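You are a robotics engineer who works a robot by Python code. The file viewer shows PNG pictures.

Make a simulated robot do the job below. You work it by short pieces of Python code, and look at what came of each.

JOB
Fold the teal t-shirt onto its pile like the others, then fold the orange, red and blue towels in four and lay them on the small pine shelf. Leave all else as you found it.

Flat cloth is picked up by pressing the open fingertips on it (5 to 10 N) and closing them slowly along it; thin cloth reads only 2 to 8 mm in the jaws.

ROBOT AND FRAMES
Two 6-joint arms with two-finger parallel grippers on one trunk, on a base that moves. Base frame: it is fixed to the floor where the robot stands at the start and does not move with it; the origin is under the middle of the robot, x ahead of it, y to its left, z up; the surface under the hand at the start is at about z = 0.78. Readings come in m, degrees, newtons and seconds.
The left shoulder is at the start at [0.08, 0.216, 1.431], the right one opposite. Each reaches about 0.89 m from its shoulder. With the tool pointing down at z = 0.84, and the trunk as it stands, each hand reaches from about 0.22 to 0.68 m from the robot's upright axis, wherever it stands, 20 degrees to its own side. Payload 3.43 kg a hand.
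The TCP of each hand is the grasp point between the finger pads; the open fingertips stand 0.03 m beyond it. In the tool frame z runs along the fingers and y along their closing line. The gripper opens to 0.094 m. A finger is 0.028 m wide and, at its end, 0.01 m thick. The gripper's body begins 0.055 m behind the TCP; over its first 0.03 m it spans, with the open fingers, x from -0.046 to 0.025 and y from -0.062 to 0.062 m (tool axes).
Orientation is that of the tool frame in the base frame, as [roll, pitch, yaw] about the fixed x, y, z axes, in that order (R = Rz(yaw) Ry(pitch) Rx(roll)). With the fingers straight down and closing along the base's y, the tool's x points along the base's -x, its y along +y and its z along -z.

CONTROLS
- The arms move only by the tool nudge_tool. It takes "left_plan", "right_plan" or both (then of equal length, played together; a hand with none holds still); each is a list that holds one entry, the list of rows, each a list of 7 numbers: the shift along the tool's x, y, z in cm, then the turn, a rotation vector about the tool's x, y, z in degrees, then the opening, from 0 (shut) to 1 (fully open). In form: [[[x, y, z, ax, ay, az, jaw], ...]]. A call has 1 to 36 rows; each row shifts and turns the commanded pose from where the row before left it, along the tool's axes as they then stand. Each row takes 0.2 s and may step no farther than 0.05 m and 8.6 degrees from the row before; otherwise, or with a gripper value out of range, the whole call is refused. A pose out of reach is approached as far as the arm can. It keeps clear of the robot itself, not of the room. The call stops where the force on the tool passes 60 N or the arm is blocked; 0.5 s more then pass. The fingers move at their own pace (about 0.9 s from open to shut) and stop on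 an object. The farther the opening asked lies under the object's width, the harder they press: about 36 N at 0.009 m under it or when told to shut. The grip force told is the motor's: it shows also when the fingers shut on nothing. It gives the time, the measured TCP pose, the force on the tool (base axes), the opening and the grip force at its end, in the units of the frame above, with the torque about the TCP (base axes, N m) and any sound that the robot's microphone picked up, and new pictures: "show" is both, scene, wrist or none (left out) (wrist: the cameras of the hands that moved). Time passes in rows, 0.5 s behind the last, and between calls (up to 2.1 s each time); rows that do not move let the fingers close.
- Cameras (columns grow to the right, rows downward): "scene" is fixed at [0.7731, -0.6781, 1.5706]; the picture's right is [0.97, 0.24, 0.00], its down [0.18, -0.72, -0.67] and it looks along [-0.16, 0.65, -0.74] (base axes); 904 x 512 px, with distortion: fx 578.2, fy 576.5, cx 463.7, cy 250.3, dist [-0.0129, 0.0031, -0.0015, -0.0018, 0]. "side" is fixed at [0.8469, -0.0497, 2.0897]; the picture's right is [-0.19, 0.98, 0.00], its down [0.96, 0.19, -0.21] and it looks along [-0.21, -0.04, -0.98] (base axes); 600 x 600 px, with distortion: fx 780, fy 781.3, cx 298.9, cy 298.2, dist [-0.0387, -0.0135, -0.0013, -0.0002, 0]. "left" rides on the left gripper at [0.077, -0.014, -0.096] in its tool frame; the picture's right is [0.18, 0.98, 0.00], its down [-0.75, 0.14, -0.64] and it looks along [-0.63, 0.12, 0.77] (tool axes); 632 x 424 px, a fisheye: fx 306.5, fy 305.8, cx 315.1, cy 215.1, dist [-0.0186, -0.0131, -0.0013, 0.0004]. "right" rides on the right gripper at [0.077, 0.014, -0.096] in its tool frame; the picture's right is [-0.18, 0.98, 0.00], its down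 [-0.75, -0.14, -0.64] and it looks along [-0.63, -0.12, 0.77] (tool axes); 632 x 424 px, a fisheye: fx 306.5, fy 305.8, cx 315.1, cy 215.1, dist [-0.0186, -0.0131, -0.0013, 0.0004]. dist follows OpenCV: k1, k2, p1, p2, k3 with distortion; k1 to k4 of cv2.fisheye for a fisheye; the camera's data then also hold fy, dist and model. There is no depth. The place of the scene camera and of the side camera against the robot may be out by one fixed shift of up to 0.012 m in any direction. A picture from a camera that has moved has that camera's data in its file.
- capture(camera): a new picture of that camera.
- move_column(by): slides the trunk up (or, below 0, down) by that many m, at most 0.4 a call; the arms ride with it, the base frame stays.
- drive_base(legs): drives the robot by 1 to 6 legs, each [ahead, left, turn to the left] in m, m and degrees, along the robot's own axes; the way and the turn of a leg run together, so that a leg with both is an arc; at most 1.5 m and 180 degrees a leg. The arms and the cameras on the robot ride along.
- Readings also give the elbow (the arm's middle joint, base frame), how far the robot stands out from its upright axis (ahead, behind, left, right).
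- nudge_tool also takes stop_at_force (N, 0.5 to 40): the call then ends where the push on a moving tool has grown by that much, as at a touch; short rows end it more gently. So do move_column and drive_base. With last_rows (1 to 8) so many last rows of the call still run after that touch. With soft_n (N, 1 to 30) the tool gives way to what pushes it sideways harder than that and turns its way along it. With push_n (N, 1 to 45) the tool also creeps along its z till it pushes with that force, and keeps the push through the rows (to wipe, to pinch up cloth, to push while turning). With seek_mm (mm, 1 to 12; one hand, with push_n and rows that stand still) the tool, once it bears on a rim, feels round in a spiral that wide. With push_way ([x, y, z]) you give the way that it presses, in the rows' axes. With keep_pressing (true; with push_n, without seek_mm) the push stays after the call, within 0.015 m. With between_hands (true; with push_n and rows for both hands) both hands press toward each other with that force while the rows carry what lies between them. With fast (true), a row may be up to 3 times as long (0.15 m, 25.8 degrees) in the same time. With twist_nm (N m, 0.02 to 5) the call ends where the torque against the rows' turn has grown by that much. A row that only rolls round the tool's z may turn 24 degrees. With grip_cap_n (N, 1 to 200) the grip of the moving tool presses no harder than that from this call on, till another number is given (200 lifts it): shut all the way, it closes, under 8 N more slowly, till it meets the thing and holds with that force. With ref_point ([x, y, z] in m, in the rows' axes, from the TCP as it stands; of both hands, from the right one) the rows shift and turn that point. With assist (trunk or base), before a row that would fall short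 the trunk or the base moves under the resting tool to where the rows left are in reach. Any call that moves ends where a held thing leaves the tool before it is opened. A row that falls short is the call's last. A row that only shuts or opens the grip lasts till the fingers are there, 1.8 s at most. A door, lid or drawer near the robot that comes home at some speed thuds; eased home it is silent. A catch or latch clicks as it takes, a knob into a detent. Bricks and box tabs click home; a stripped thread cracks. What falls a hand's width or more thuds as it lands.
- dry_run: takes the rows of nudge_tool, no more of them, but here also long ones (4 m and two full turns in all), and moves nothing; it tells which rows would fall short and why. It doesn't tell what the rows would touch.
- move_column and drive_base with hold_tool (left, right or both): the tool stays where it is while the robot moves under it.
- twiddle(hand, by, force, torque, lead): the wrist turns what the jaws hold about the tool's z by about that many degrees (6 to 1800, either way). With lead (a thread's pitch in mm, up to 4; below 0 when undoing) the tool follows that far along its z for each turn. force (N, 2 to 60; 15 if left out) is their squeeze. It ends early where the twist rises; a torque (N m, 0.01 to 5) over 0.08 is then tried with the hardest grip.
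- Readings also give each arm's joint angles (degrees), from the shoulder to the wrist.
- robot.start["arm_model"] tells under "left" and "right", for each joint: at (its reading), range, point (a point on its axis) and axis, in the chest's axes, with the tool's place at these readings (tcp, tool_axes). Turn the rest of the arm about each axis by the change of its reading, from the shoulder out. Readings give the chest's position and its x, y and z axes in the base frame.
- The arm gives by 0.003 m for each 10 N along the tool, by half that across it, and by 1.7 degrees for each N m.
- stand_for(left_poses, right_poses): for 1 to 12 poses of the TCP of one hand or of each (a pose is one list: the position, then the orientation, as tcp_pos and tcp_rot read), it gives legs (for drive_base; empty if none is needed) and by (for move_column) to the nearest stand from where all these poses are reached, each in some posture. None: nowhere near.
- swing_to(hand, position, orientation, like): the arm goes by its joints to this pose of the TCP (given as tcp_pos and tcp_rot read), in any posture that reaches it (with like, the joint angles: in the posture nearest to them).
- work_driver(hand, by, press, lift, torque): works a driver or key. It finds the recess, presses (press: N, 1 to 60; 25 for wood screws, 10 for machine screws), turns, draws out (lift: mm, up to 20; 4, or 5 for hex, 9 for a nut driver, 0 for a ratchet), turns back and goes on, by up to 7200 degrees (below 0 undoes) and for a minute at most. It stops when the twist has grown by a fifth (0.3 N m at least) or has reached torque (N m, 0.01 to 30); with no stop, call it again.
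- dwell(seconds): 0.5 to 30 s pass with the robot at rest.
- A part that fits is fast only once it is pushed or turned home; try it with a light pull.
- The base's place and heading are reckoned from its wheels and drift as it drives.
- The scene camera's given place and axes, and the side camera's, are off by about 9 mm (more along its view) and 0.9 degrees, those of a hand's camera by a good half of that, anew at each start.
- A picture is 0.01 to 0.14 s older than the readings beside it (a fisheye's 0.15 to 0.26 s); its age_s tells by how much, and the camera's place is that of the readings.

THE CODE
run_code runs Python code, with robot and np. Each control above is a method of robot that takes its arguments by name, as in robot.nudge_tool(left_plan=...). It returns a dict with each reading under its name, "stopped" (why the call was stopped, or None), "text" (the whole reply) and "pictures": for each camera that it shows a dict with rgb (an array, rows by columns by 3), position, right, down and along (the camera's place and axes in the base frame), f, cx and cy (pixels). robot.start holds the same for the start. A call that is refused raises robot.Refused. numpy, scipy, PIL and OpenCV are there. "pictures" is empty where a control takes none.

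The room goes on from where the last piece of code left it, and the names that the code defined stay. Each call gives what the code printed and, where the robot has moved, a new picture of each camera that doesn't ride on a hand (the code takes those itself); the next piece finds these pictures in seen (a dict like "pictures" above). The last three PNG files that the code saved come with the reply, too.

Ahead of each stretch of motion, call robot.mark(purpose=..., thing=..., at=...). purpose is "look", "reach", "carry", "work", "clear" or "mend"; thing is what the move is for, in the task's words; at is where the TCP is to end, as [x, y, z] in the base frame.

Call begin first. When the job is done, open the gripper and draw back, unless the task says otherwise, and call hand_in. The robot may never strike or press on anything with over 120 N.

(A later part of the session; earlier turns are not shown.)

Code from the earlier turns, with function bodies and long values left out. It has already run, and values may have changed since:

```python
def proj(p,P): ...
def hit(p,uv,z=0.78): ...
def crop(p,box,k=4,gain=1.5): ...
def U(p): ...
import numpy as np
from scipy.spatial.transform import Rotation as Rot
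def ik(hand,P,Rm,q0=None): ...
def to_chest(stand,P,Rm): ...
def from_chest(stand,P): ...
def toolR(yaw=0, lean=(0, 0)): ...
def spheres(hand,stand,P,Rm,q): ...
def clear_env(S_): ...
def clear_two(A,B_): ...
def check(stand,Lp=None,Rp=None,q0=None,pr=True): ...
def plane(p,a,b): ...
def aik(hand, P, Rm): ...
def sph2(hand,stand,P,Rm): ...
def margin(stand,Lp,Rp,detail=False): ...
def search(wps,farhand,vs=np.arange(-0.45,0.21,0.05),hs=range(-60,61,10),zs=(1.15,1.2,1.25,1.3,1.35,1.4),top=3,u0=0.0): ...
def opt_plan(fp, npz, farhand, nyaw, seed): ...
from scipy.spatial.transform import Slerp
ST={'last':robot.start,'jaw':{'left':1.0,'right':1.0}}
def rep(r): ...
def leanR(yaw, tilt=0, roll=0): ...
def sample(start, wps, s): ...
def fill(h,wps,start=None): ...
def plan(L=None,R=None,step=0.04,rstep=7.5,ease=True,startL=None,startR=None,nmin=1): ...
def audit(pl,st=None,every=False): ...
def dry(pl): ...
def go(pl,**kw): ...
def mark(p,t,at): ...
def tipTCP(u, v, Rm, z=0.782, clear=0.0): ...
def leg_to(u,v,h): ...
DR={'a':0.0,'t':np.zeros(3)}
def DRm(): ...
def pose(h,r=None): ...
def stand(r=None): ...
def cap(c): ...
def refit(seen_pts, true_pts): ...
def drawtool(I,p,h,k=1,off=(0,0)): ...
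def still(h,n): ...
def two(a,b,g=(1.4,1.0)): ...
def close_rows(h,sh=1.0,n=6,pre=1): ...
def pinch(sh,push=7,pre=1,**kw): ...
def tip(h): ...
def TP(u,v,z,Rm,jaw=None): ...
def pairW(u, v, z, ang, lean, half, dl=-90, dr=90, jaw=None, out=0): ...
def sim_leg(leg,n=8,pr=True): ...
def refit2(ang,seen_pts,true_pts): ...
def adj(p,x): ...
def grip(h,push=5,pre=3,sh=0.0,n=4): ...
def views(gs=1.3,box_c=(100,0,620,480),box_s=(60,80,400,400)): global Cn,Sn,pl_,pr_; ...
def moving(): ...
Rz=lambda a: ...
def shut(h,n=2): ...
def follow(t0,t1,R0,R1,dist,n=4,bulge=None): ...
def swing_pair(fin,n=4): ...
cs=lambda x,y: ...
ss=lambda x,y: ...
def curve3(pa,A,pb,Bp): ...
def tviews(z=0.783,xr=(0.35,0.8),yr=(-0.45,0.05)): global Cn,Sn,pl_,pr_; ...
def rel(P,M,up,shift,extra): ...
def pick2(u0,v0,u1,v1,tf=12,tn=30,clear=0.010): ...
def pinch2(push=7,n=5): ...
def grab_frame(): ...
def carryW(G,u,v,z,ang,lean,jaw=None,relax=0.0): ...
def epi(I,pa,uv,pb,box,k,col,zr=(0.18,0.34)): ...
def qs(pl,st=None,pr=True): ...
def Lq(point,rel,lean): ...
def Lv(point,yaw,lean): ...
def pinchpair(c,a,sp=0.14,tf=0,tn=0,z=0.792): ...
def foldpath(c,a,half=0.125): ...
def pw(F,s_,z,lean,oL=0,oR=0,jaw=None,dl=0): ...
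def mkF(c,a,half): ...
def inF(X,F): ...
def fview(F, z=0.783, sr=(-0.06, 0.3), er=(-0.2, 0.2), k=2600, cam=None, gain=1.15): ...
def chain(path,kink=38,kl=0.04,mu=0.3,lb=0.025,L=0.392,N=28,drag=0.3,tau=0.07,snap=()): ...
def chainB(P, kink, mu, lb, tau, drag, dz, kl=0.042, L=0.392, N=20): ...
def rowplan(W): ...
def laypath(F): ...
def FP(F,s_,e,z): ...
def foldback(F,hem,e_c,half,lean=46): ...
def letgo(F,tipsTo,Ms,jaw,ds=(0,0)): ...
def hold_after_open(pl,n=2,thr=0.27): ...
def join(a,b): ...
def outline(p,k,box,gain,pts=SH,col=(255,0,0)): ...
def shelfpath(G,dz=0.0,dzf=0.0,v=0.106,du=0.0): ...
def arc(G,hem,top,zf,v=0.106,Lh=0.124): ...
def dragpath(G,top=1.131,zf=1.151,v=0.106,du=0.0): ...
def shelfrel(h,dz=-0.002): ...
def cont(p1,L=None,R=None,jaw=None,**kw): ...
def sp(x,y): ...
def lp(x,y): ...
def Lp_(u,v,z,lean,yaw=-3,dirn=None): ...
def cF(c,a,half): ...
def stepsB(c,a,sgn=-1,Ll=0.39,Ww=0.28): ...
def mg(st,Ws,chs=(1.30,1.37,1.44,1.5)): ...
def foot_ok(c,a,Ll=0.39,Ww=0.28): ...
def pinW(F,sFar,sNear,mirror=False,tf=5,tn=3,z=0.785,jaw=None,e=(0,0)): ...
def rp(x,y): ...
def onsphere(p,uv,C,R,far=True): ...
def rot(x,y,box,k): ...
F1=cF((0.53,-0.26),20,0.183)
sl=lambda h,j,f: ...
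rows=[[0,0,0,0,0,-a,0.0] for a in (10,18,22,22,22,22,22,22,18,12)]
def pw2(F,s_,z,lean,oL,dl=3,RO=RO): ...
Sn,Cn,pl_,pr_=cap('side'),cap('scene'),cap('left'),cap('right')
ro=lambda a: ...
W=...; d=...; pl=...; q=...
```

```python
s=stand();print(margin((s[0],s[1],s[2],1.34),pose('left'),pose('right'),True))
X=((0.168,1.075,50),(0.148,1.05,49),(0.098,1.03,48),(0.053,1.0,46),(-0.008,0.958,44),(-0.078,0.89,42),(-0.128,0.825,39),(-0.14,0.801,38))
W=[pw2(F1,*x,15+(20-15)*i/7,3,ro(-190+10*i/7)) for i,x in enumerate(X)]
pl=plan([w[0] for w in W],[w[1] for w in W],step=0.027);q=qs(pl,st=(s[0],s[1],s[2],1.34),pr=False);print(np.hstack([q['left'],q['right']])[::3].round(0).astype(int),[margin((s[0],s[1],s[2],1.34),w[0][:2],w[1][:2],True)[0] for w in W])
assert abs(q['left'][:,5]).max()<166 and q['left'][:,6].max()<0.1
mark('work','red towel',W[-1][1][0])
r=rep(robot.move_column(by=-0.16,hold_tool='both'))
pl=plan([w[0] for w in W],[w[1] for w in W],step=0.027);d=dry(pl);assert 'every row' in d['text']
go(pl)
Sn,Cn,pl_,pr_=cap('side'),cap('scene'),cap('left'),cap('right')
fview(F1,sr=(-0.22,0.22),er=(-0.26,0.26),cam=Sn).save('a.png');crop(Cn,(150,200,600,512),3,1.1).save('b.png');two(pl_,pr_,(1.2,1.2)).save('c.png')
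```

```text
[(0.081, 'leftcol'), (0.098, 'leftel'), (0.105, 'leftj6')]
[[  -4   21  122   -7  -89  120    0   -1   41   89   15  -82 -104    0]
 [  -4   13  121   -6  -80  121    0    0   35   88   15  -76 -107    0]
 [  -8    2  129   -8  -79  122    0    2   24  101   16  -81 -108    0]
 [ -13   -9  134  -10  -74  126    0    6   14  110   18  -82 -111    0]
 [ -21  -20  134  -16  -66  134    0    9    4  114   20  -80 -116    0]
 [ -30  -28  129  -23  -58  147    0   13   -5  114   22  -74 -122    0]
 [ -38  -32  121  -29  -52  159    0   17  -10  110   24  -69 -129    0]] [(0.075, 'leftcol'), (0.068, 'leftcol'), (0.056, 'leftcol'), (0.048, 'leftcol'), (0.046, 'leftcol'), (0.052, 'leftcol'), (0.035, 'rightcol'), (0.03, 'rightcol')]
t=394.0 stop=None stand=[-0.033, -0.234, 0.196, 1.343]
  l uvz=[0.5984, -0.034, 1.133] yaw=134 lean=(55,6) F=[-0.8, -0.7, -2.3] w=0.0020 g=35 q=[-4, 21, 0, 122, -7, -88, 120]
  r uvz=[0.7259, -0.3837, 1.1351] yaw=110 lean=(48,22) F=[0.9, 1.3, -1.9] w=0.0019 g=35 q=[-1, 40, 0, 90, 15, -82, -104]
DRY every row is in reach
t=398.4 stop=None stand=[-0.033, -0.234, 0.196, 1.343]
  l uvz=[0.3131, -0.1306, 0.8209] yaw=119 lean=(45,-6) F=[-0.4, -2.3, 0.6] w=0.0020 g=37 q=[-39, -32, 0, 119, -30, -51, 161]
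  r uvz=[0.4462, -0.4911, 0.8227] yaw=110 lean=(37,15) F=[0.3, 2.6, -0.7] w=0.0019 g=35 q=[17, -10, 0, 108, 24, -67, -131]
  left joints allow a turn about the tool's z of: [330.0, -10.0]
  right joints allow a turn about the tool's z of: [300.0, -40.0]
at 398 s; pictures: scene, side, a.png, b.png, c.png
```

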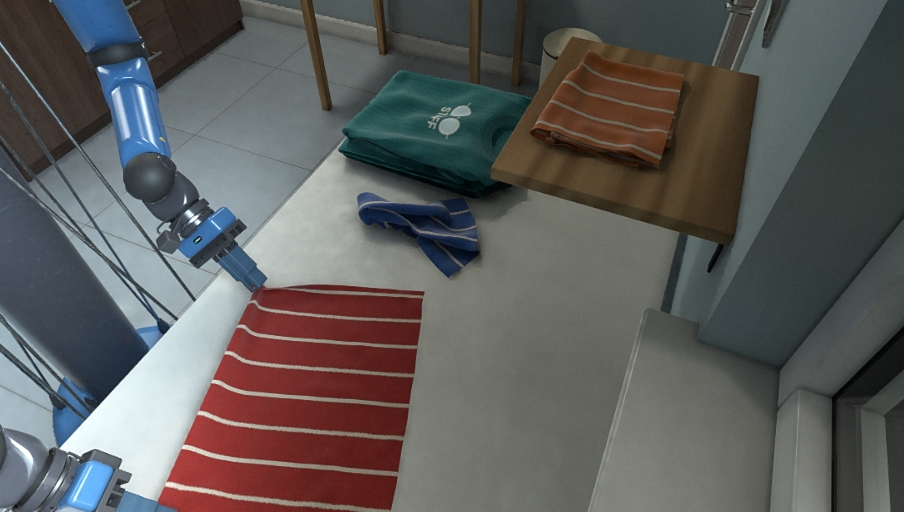

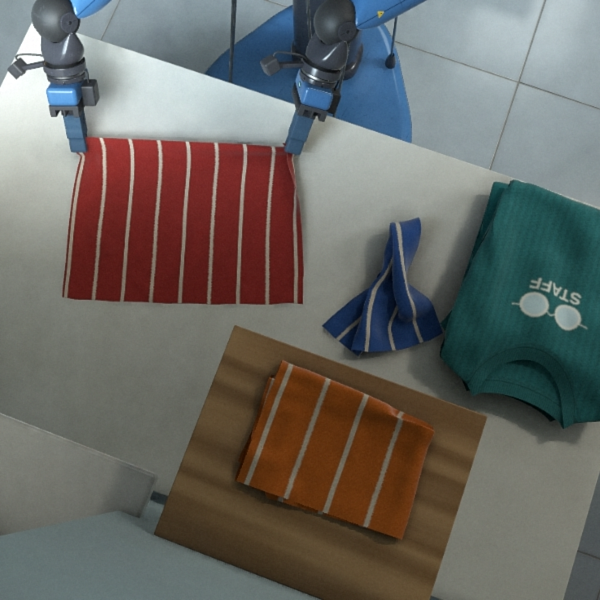

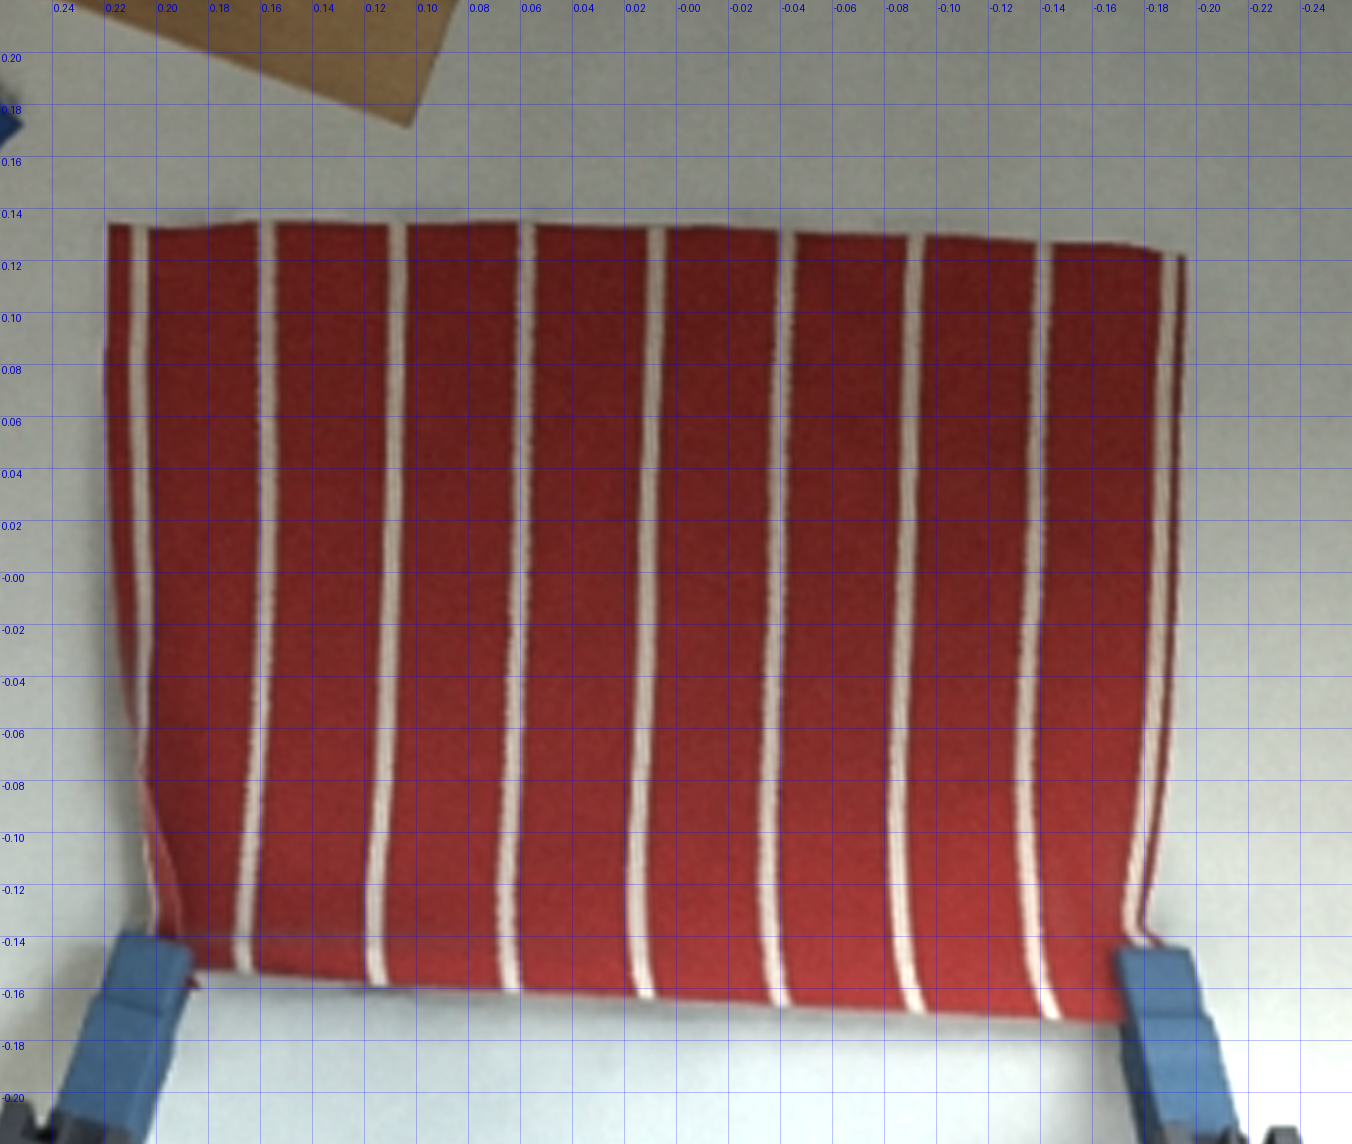

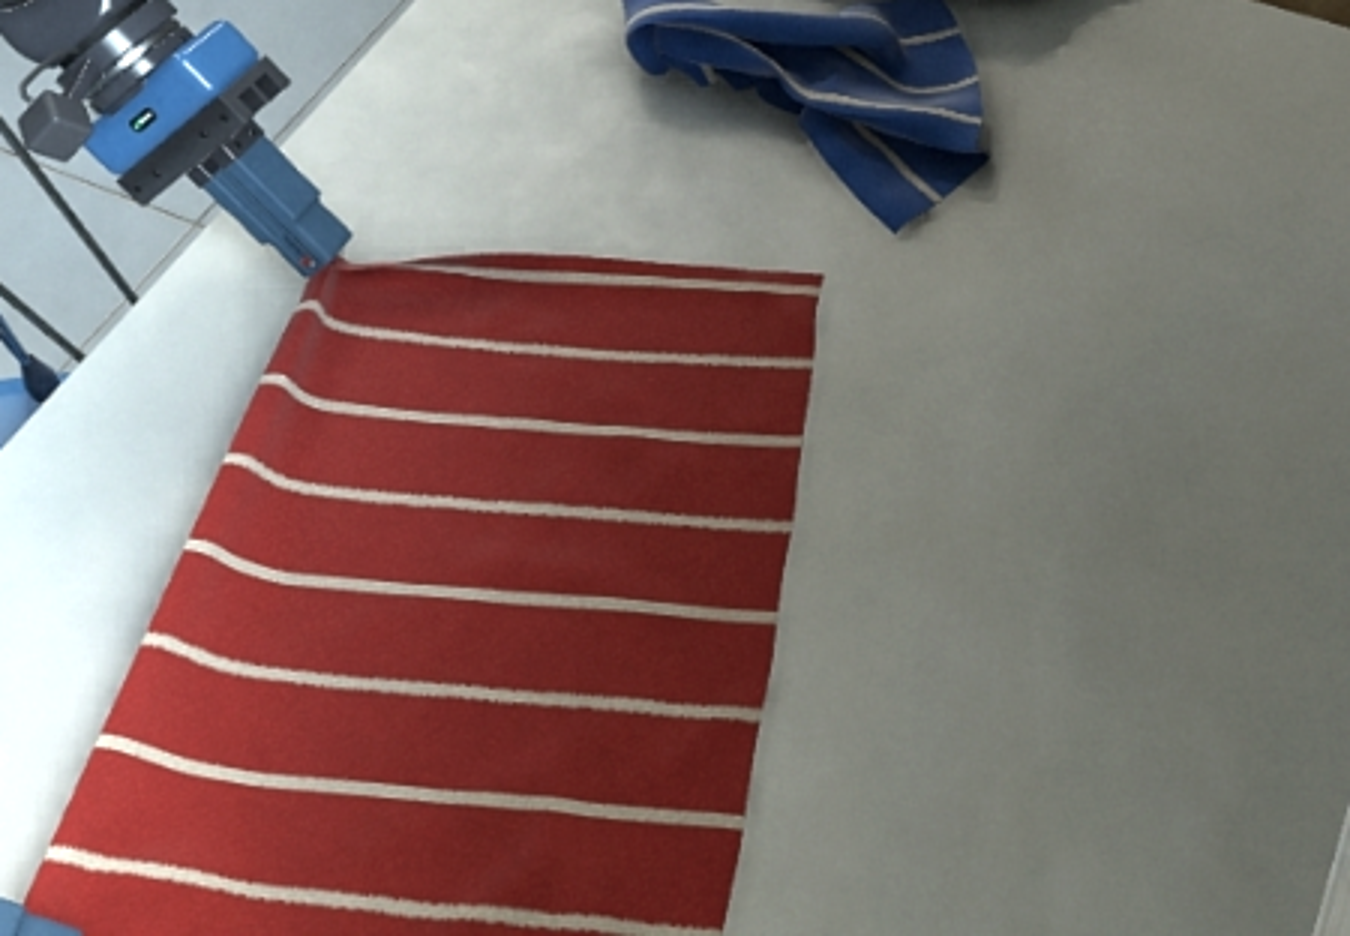

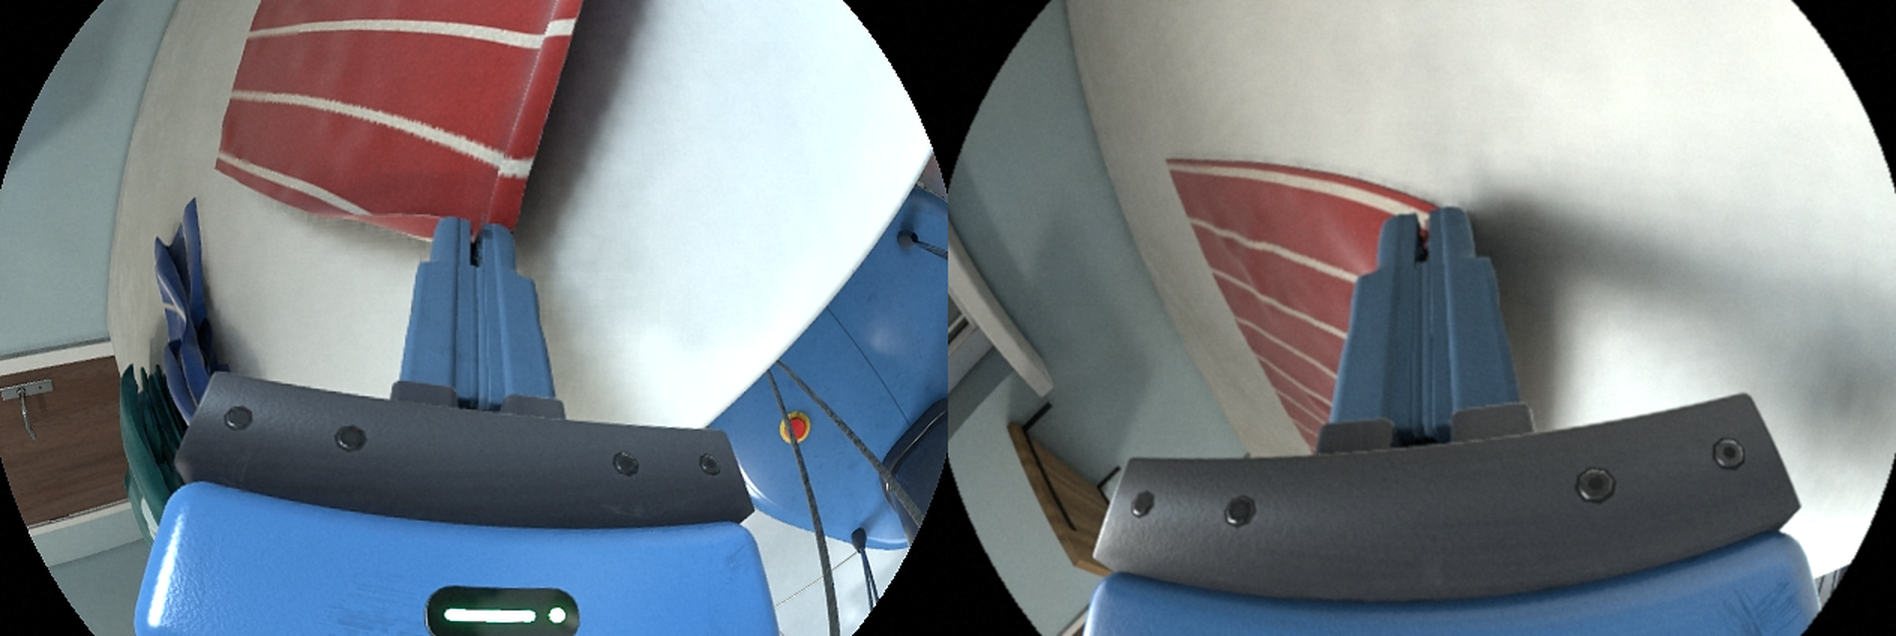

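```python
def letgo2(F,To,jaw,lift=0.07,back=0.028,op=0.026):
    out={}
    for j,h in enumerate(('left','right')):
        P,M=pose(h);up=M[:,1]*np.sign(M[2,1]);b=P+0.009*up;c=b+Rz(F['a'])@[-back,0,0.016]
        t=c+0.03*M[:,2];tt=To[j][0]+0.03*To[j][1][:,2];Mm=Slerp([0,1],Rot.from_matrix([M,To[j][1]]))(0.3).as_matrix()
        mid=t*0.8+tt*0.2;mid[2]=t[2]+lift
        out[h]=[(b,M,op),(c,M,op),TP(*mid,Mm,jaw),(To[j][0],To[j][1],jaw)]
    p1=rowplan([[out['left'][0],out['right'][0]]]*2+[[out['left'][1],out['right'][1]]])
    return cont(p1,out['left'][2:],out['right'][2:])
Fc=cF(FP(F1,-0.015,0.0145,0)[:2],18.5,0.12)
To=[TP(*FP(Fc,0.121,0,0.835),leanR(18.5,7)),TP(*FP(Fc,-0.121,0,0.835),leanR(18.5,-3))]
pl=letgo2(F1,To,0.052);d=dry(pl);audit(pl);q=qs(pl,pr=False);print(np.hstack([q['left'],q['right']])[::2].round(0).astype(int))
s=stand();print(margin(s,TP(*FP(Fc,0.121,0,0.782),leanR(18.5,5))[:2],TP(*FP(Fc,-0.121,0,0.782),leanR(18.5,-3))[:2],True))
```

```text
DRY every row is in reach
rows 18 tightest [((0.002, 16), 'rightj6'), ((0.021, 3), 'rightcol'), ((0.03, 15), 'two'), ((0.032, 18), 'leftreach'), ((0.033, 3), 'leftcol')]
[[ -39  -32  119  -30  -51  161    0   17  -10  107   24  -67 -131    0]
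 [ -37  -31  120  -28  -51  158    0   16   -9  108   23  -67 -129    0]
 [ -44  -34  128  -29  -59  157    0   18  -12  117   22  -74 -125    0]
 [ -33  -28  135  -13  -71  125    0   10  -11  125   10  -84 -100    0]
 [ -25  -17  132   -4  -82  102    0    1   -8  127    1  -93  -78    0]
 [ -22   -7  125    0  -91   86    0   -6   -5  125   -4 -100  -60    0]
 [ -20    4  114    1  -97   72    0  -12   -1  121   -7 -107  -42    0]
 [ -20   16   96    0  -98   58    0  -17    2  115   -6 -112  -23    0]
 [ -20   31   70   -3  -93   45    0  -22    6  108   -3 -114   -4    0]
 [ -20   42   49   -4  -86   39    0  -24    8  103    0 -114    6    0]]
[(0.003, 'leftreach'), (0.04, 'rightj6'), (0.046, 'two')]
at 398 s; pictures: scene, side
```

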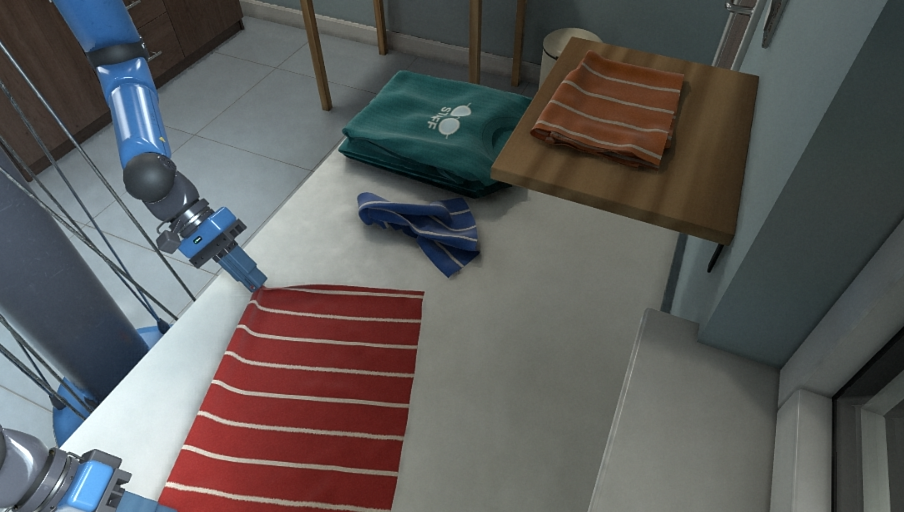

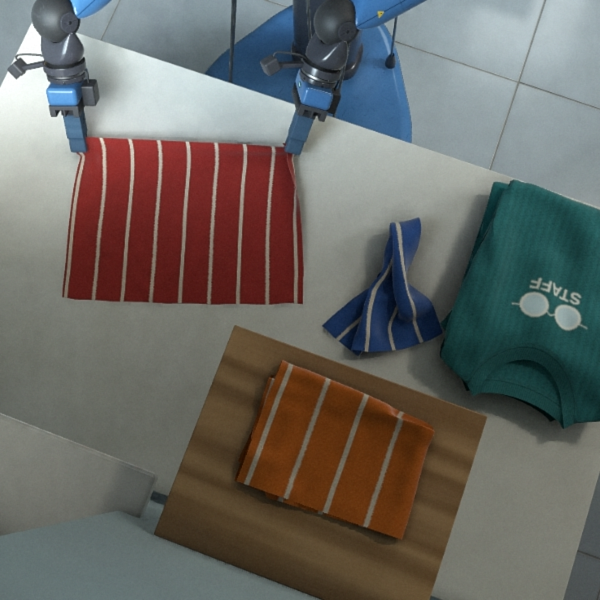

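```python
To=[TP(*FP(Fc,0.119,0,0.83),leanR(18.5,9)),TP(*FP(Fc,-0.121,0,0.83),leanR(18.5,3))]
pl=letgo2(F1,To,0.052);d=dry(pl);audit(pl);assert 'every row' in d['text']
mark('reach','red towel',To[1][0]-[0,0,0.048]);go(pl)
Sn,Cn,pl_,pr_=cap('side'),cap('scene'),cap('left'),cap('right')
fview(Fc,sr=(-0.20,0.20),er=(-0.26,0.26),cam=Sn).save('a.png');fview(Fc,sr=(-0.20,0.20),er=(-0.26,0.26),cam=Cn,gain=1.0).save('b.png');two(pl_,pr_,(1.2,1.2)).save('c.png')
```

```text
DRY every row is in reach
rows 18 tightest [((0.021, 3), 'rightcol'), ((0.026, 16), 'rightj6'), ((0.033, 3), 'leftcol'), ((0.034, 15), 'two'), ((0.036, 0), 'lefttable')]
t=402.4 stop=None stand=[-0.033, -0.234, 0.202, 1.343]
  l uvz=[0.6182, -0.2152, 0.8605] yaw=18 lean=(9,3) F=[0.7, 0.8, -0.6] w=0.0522 g=0 q=[-21, 40, 0, 52, -6, -85, 39]
  r uvz=[0.3953, -0.2905, 0.8598] yaw=18 lean=(3,1) F=[2.1, 0.8, -0.1] w=0.0524 g=0 q=[-25, 4, 0, 107, 0, -108, 6]
  left joints allow a turn about the tool's z of: [210.0, -130.0]
  right joints allow a turn about the tool's z of: [160.0, -170.0]
at 402 s; pictures: scene, side, a.png, b.png, c.png
```

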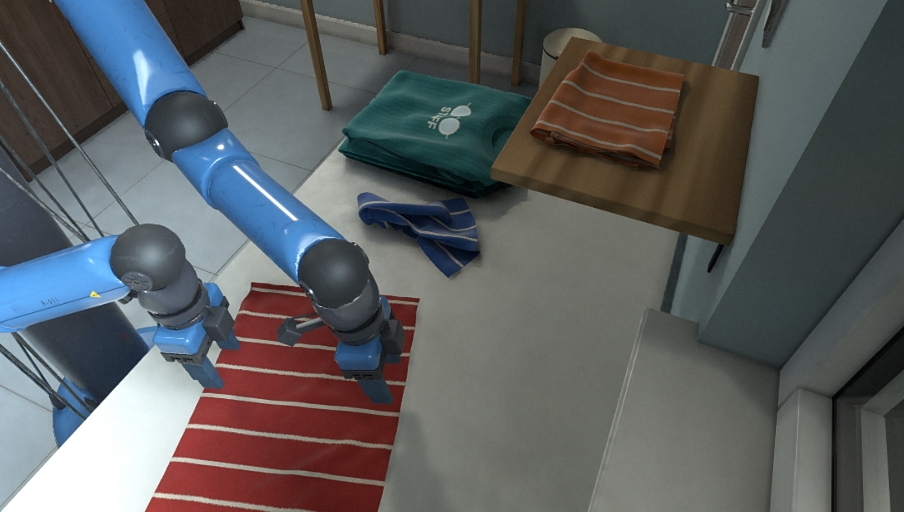

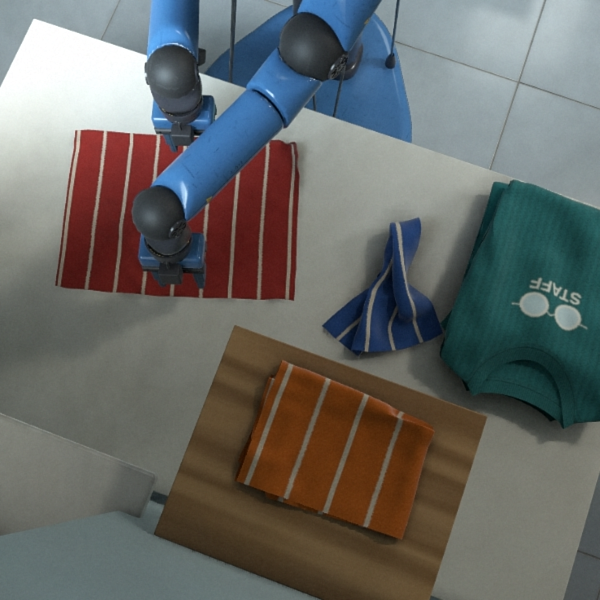

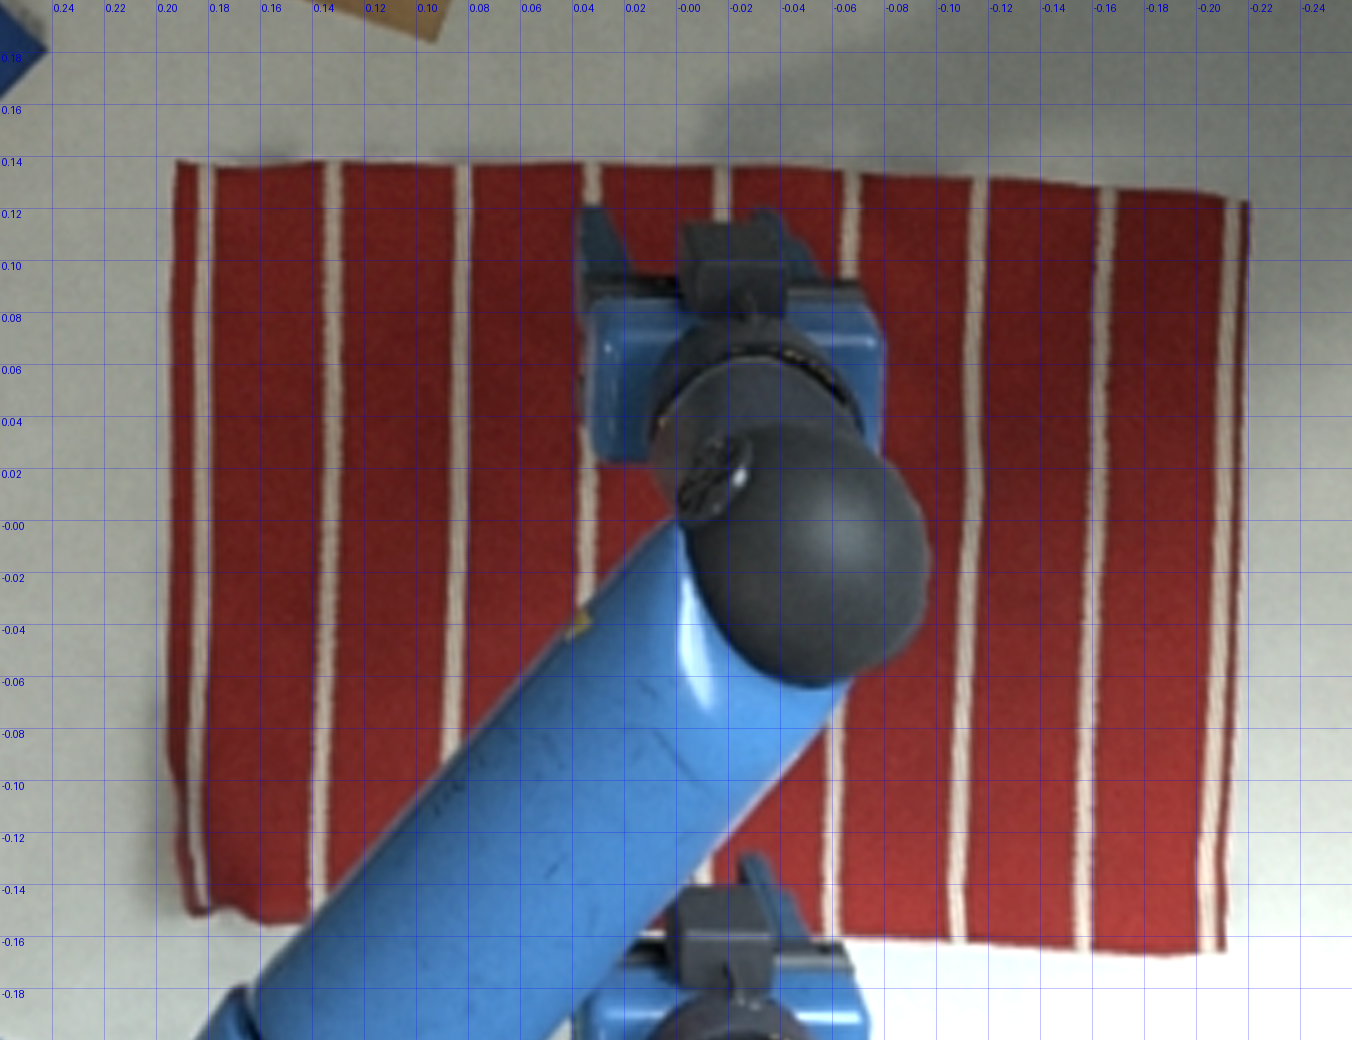

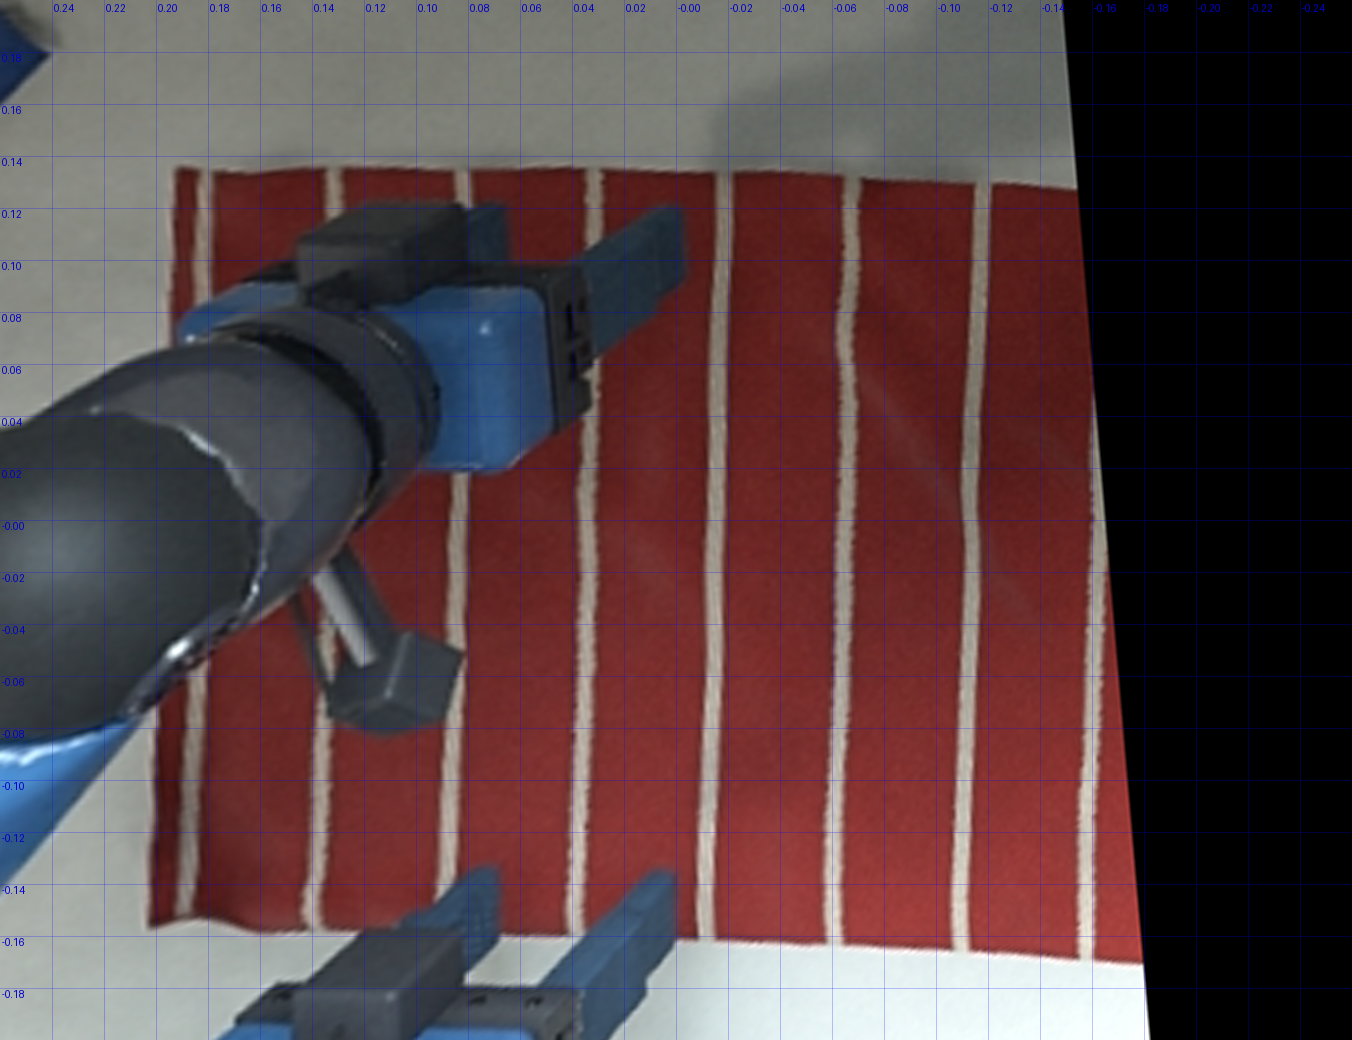

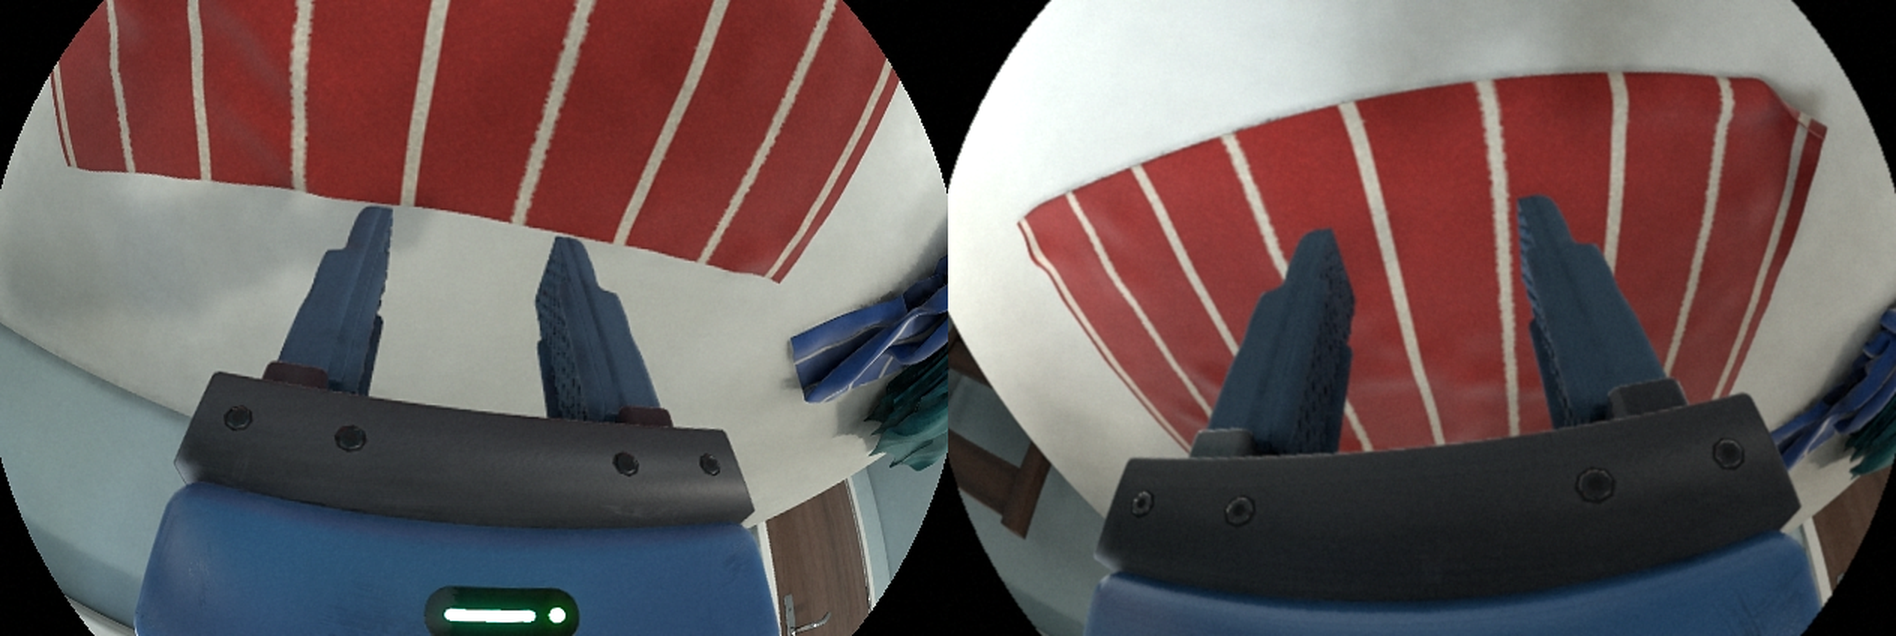

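```python
def hp(x,y,right=False): return (((x-948 if right else x)+.5)/1.5-.5,(y+.5)/1.5-.5)
for uv in((407,203),(422,100),(437,5),(297,188),(519,222),(72,166),(779,282)): print('L',inF(hit(pl_,hp(*uv),0.783),Fc))
for uv in((1347,104),(1378,230),(1437,440),(1231,136),(1487,84),(1018,222),(1827,127)): print('R',inF(hit(pr_,hp(*uv,True),0.783),Fc))
print(inF(tip('left'),Fc),inF(tip('right'),Fc))
# where the fingertips' middle shows against where it is told
for h,p,uvs in(('left',pl_,((392,208),(553,237))),('right',pr_,((1331,229),(1519,197)))):
    P,M=pose(h);w=ST['last'][h+'_grip_width']/2
    print(h,[ (np.array(proj(p,P+M@[0.012,s*w,0.03]))*1.5+[948*(h=='right'),0]).round(0) for s in(-1,1)],uvs)
I=crop(Sn,(120,100,240,320),5,1.3);drawtool(I,Sn,'left',5,(120,100));drawtool(I,Sn,'right',5,(120,100));I.save('a.png')
I=crop(Cn,(150,300,430,430),5,1.1);drawtool(I,Cn,'left',5,(150,300));drawtool(I,Cn,'right',5,(150,300));I.save('b.png')
```

```text
L [ 0.135 -0.027  0.783]
L [ 0.087 -0.026  0.783]
L [ 0.05  -0.026  0.783]
L [ 0.134 -0.075  0.783]
L [0.136 0.022 0.783]
L [ 0.125 -0.216  0.783]
L [0.136 0.173 0.783]
R [-0.166 -0.019  0.783]
R [-0.108 -0.02   0.783]
R [ 0.056 -0.022  0.783]
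R [-0.166 -0.068  0.783]
R [-0.164  0.033  0.783]
R [-0.171 -0.221  0.783]
R [-0.145  0.213  0.783]
[0.118 0.    0.831] [-0.121 -0.     0.83 ]
left [array([396., 210.]), array([562., 237.])] ((392, 208), (553, 237))
right [array([1332.,  245.]), array([1496.,  217.])] ((1331, 229), (1519, 197))
at 402 s; pictures: a.png, b.png
```

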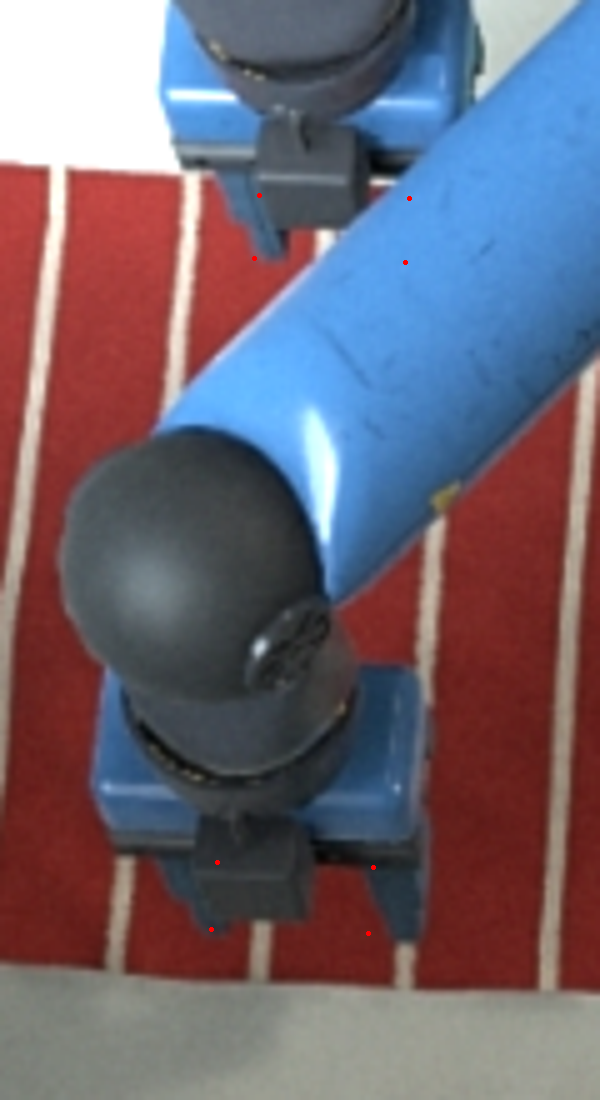

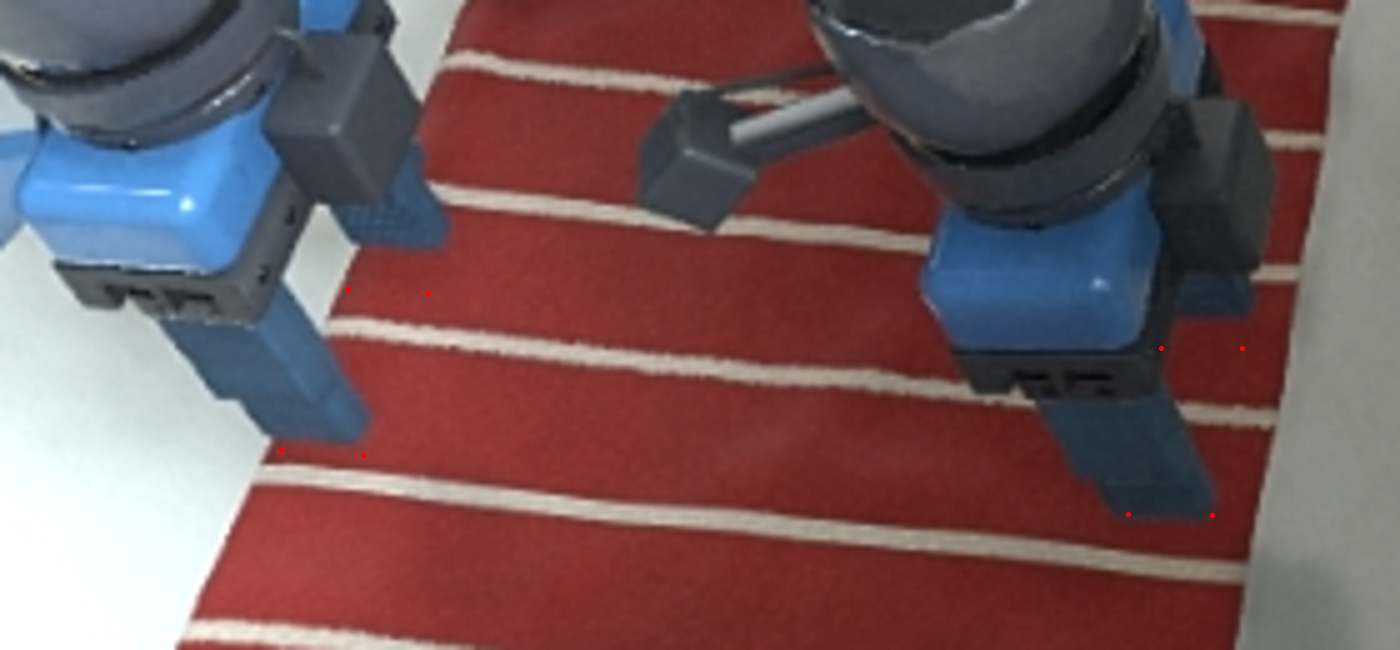

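```python
DR['t']=DR['t']+np.array([-0.002,0.009,0])
ML_,MR_=leanR(17.7,8),leanR(17.7,2)
pL=tipTCP(*FP(Fc,0.112,-0.013,0)[:2],ML_,z=0.786);pR=tipTCP(*FP(Fc,-0.137,-0.0095,0)[:2],MR_,z=0.786)
pl=plan([(pL+[0,0,0.015],ML_,0.052),(pL,ML_,0.052)],[(pR+[0,0,0.015],MR_,0.052),(pR,MR_,0.052)],step=0.02);d=dry(pl);audit(pl);assert 'every row' in d['text']
mark('reach','red towel',pR);go(pl)
pinch2(5,5)
Sn,Cn,pl_,pr_=cap('side'),cap('scene'),cap('left'),cap('right')
fview(Fc,sr=(-0.20,0.20),er=(-0.26,0.26),cam=Sn).save('a.png');two(pl_,pr_,(1.2,1.2)).save('c.png')
```

```text
DRY every row is in reach
rows 5 tightest [((0.007, 5), 'leftreach'), ((0.026, 0), 'rightj6'), ((0.039, 0), 'two'), ((0.046, 2), 'rightcol')]
t=403.8 stop=None stand=[-0.035, -0.225, 0.196, 1.343]
  l uvz=[0.6179, -0.2293, 0.8175] yaw=18 lean=(8,2) F=[-0.8, -1.0, -0.1] w=0.0522 g=0 q=[-23, 46, 0, 32, -5, -72, 42]
  r uvz=[0.3835, -0.3047, 0.8155] yaw=18 lean=(2,1) F=[2.1, -0.1, -0.1] w=0.0524 g=0 q=[-22, 0, 0, 103, 0, -102, 4]
  left joints allow a turn about the tool's z of: [210.0, -130.0]
  right joints allow a turn about the tool's z of: [160.0, -170.0]
t=404.9 stop=None stand=[-0.036, -0.225, 0.196, 1.343]
  l uvz=[0.6178, -0.2296, 0.8125] yaw=18 lean=(8,2) F=[0.3, 0.2, 1.5] w=0.0522 g=0 q=[-23, 48, 0, 29, -6, -70, 42]
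  r uvz=[0.3839, -0.3047, 0.812] yaw=18 lean=(2,1) F=[1.7, 0.4, 5.6] w=0.0524 g=0 q=[-22, 0, 0, 102, 0, -101, 4]
  left_mean force: [-0.34, 0.1, 0.72]
  right_mean force: [1.92, 0.18, 2.19]
  left joints allow a turn about the tool's z of: [210.0, -130.0]
  right joints allow a turn about the tool's z of: [160.0, -170.0]
t=407.7 stop=None stand=[-0.036, -0.224, 0.208, 1.343]
  l uvz=[0.6192, -0.2297, 0.8123] yaw=18 lean=(8,2) F=[-0.6, -0.5, 5.1] w=0.0025 g=36 q=[-23, 49, 0, 25, -5, -69, 42]
  r uvz=[0.3835, -0.3037, 0.8131] yaw=18 lean=(2,1) F=[2.1, 1.2, 7.0] w=0.0027 g=13 q=[-22, 0, 0, 103, 0, -101, 4]
  left_mean force: [-0.47, 0.14, 4.44]
  right_mean force: [1.88, 1.75, 5.4]
  left joints allow a turn about the tool's z of: [210.0, -130.0]
  right joints allow a turn about the tool's z of: [160.0, -170.0]
at 408 s; pictures: scene, side, a.png, c.png
```

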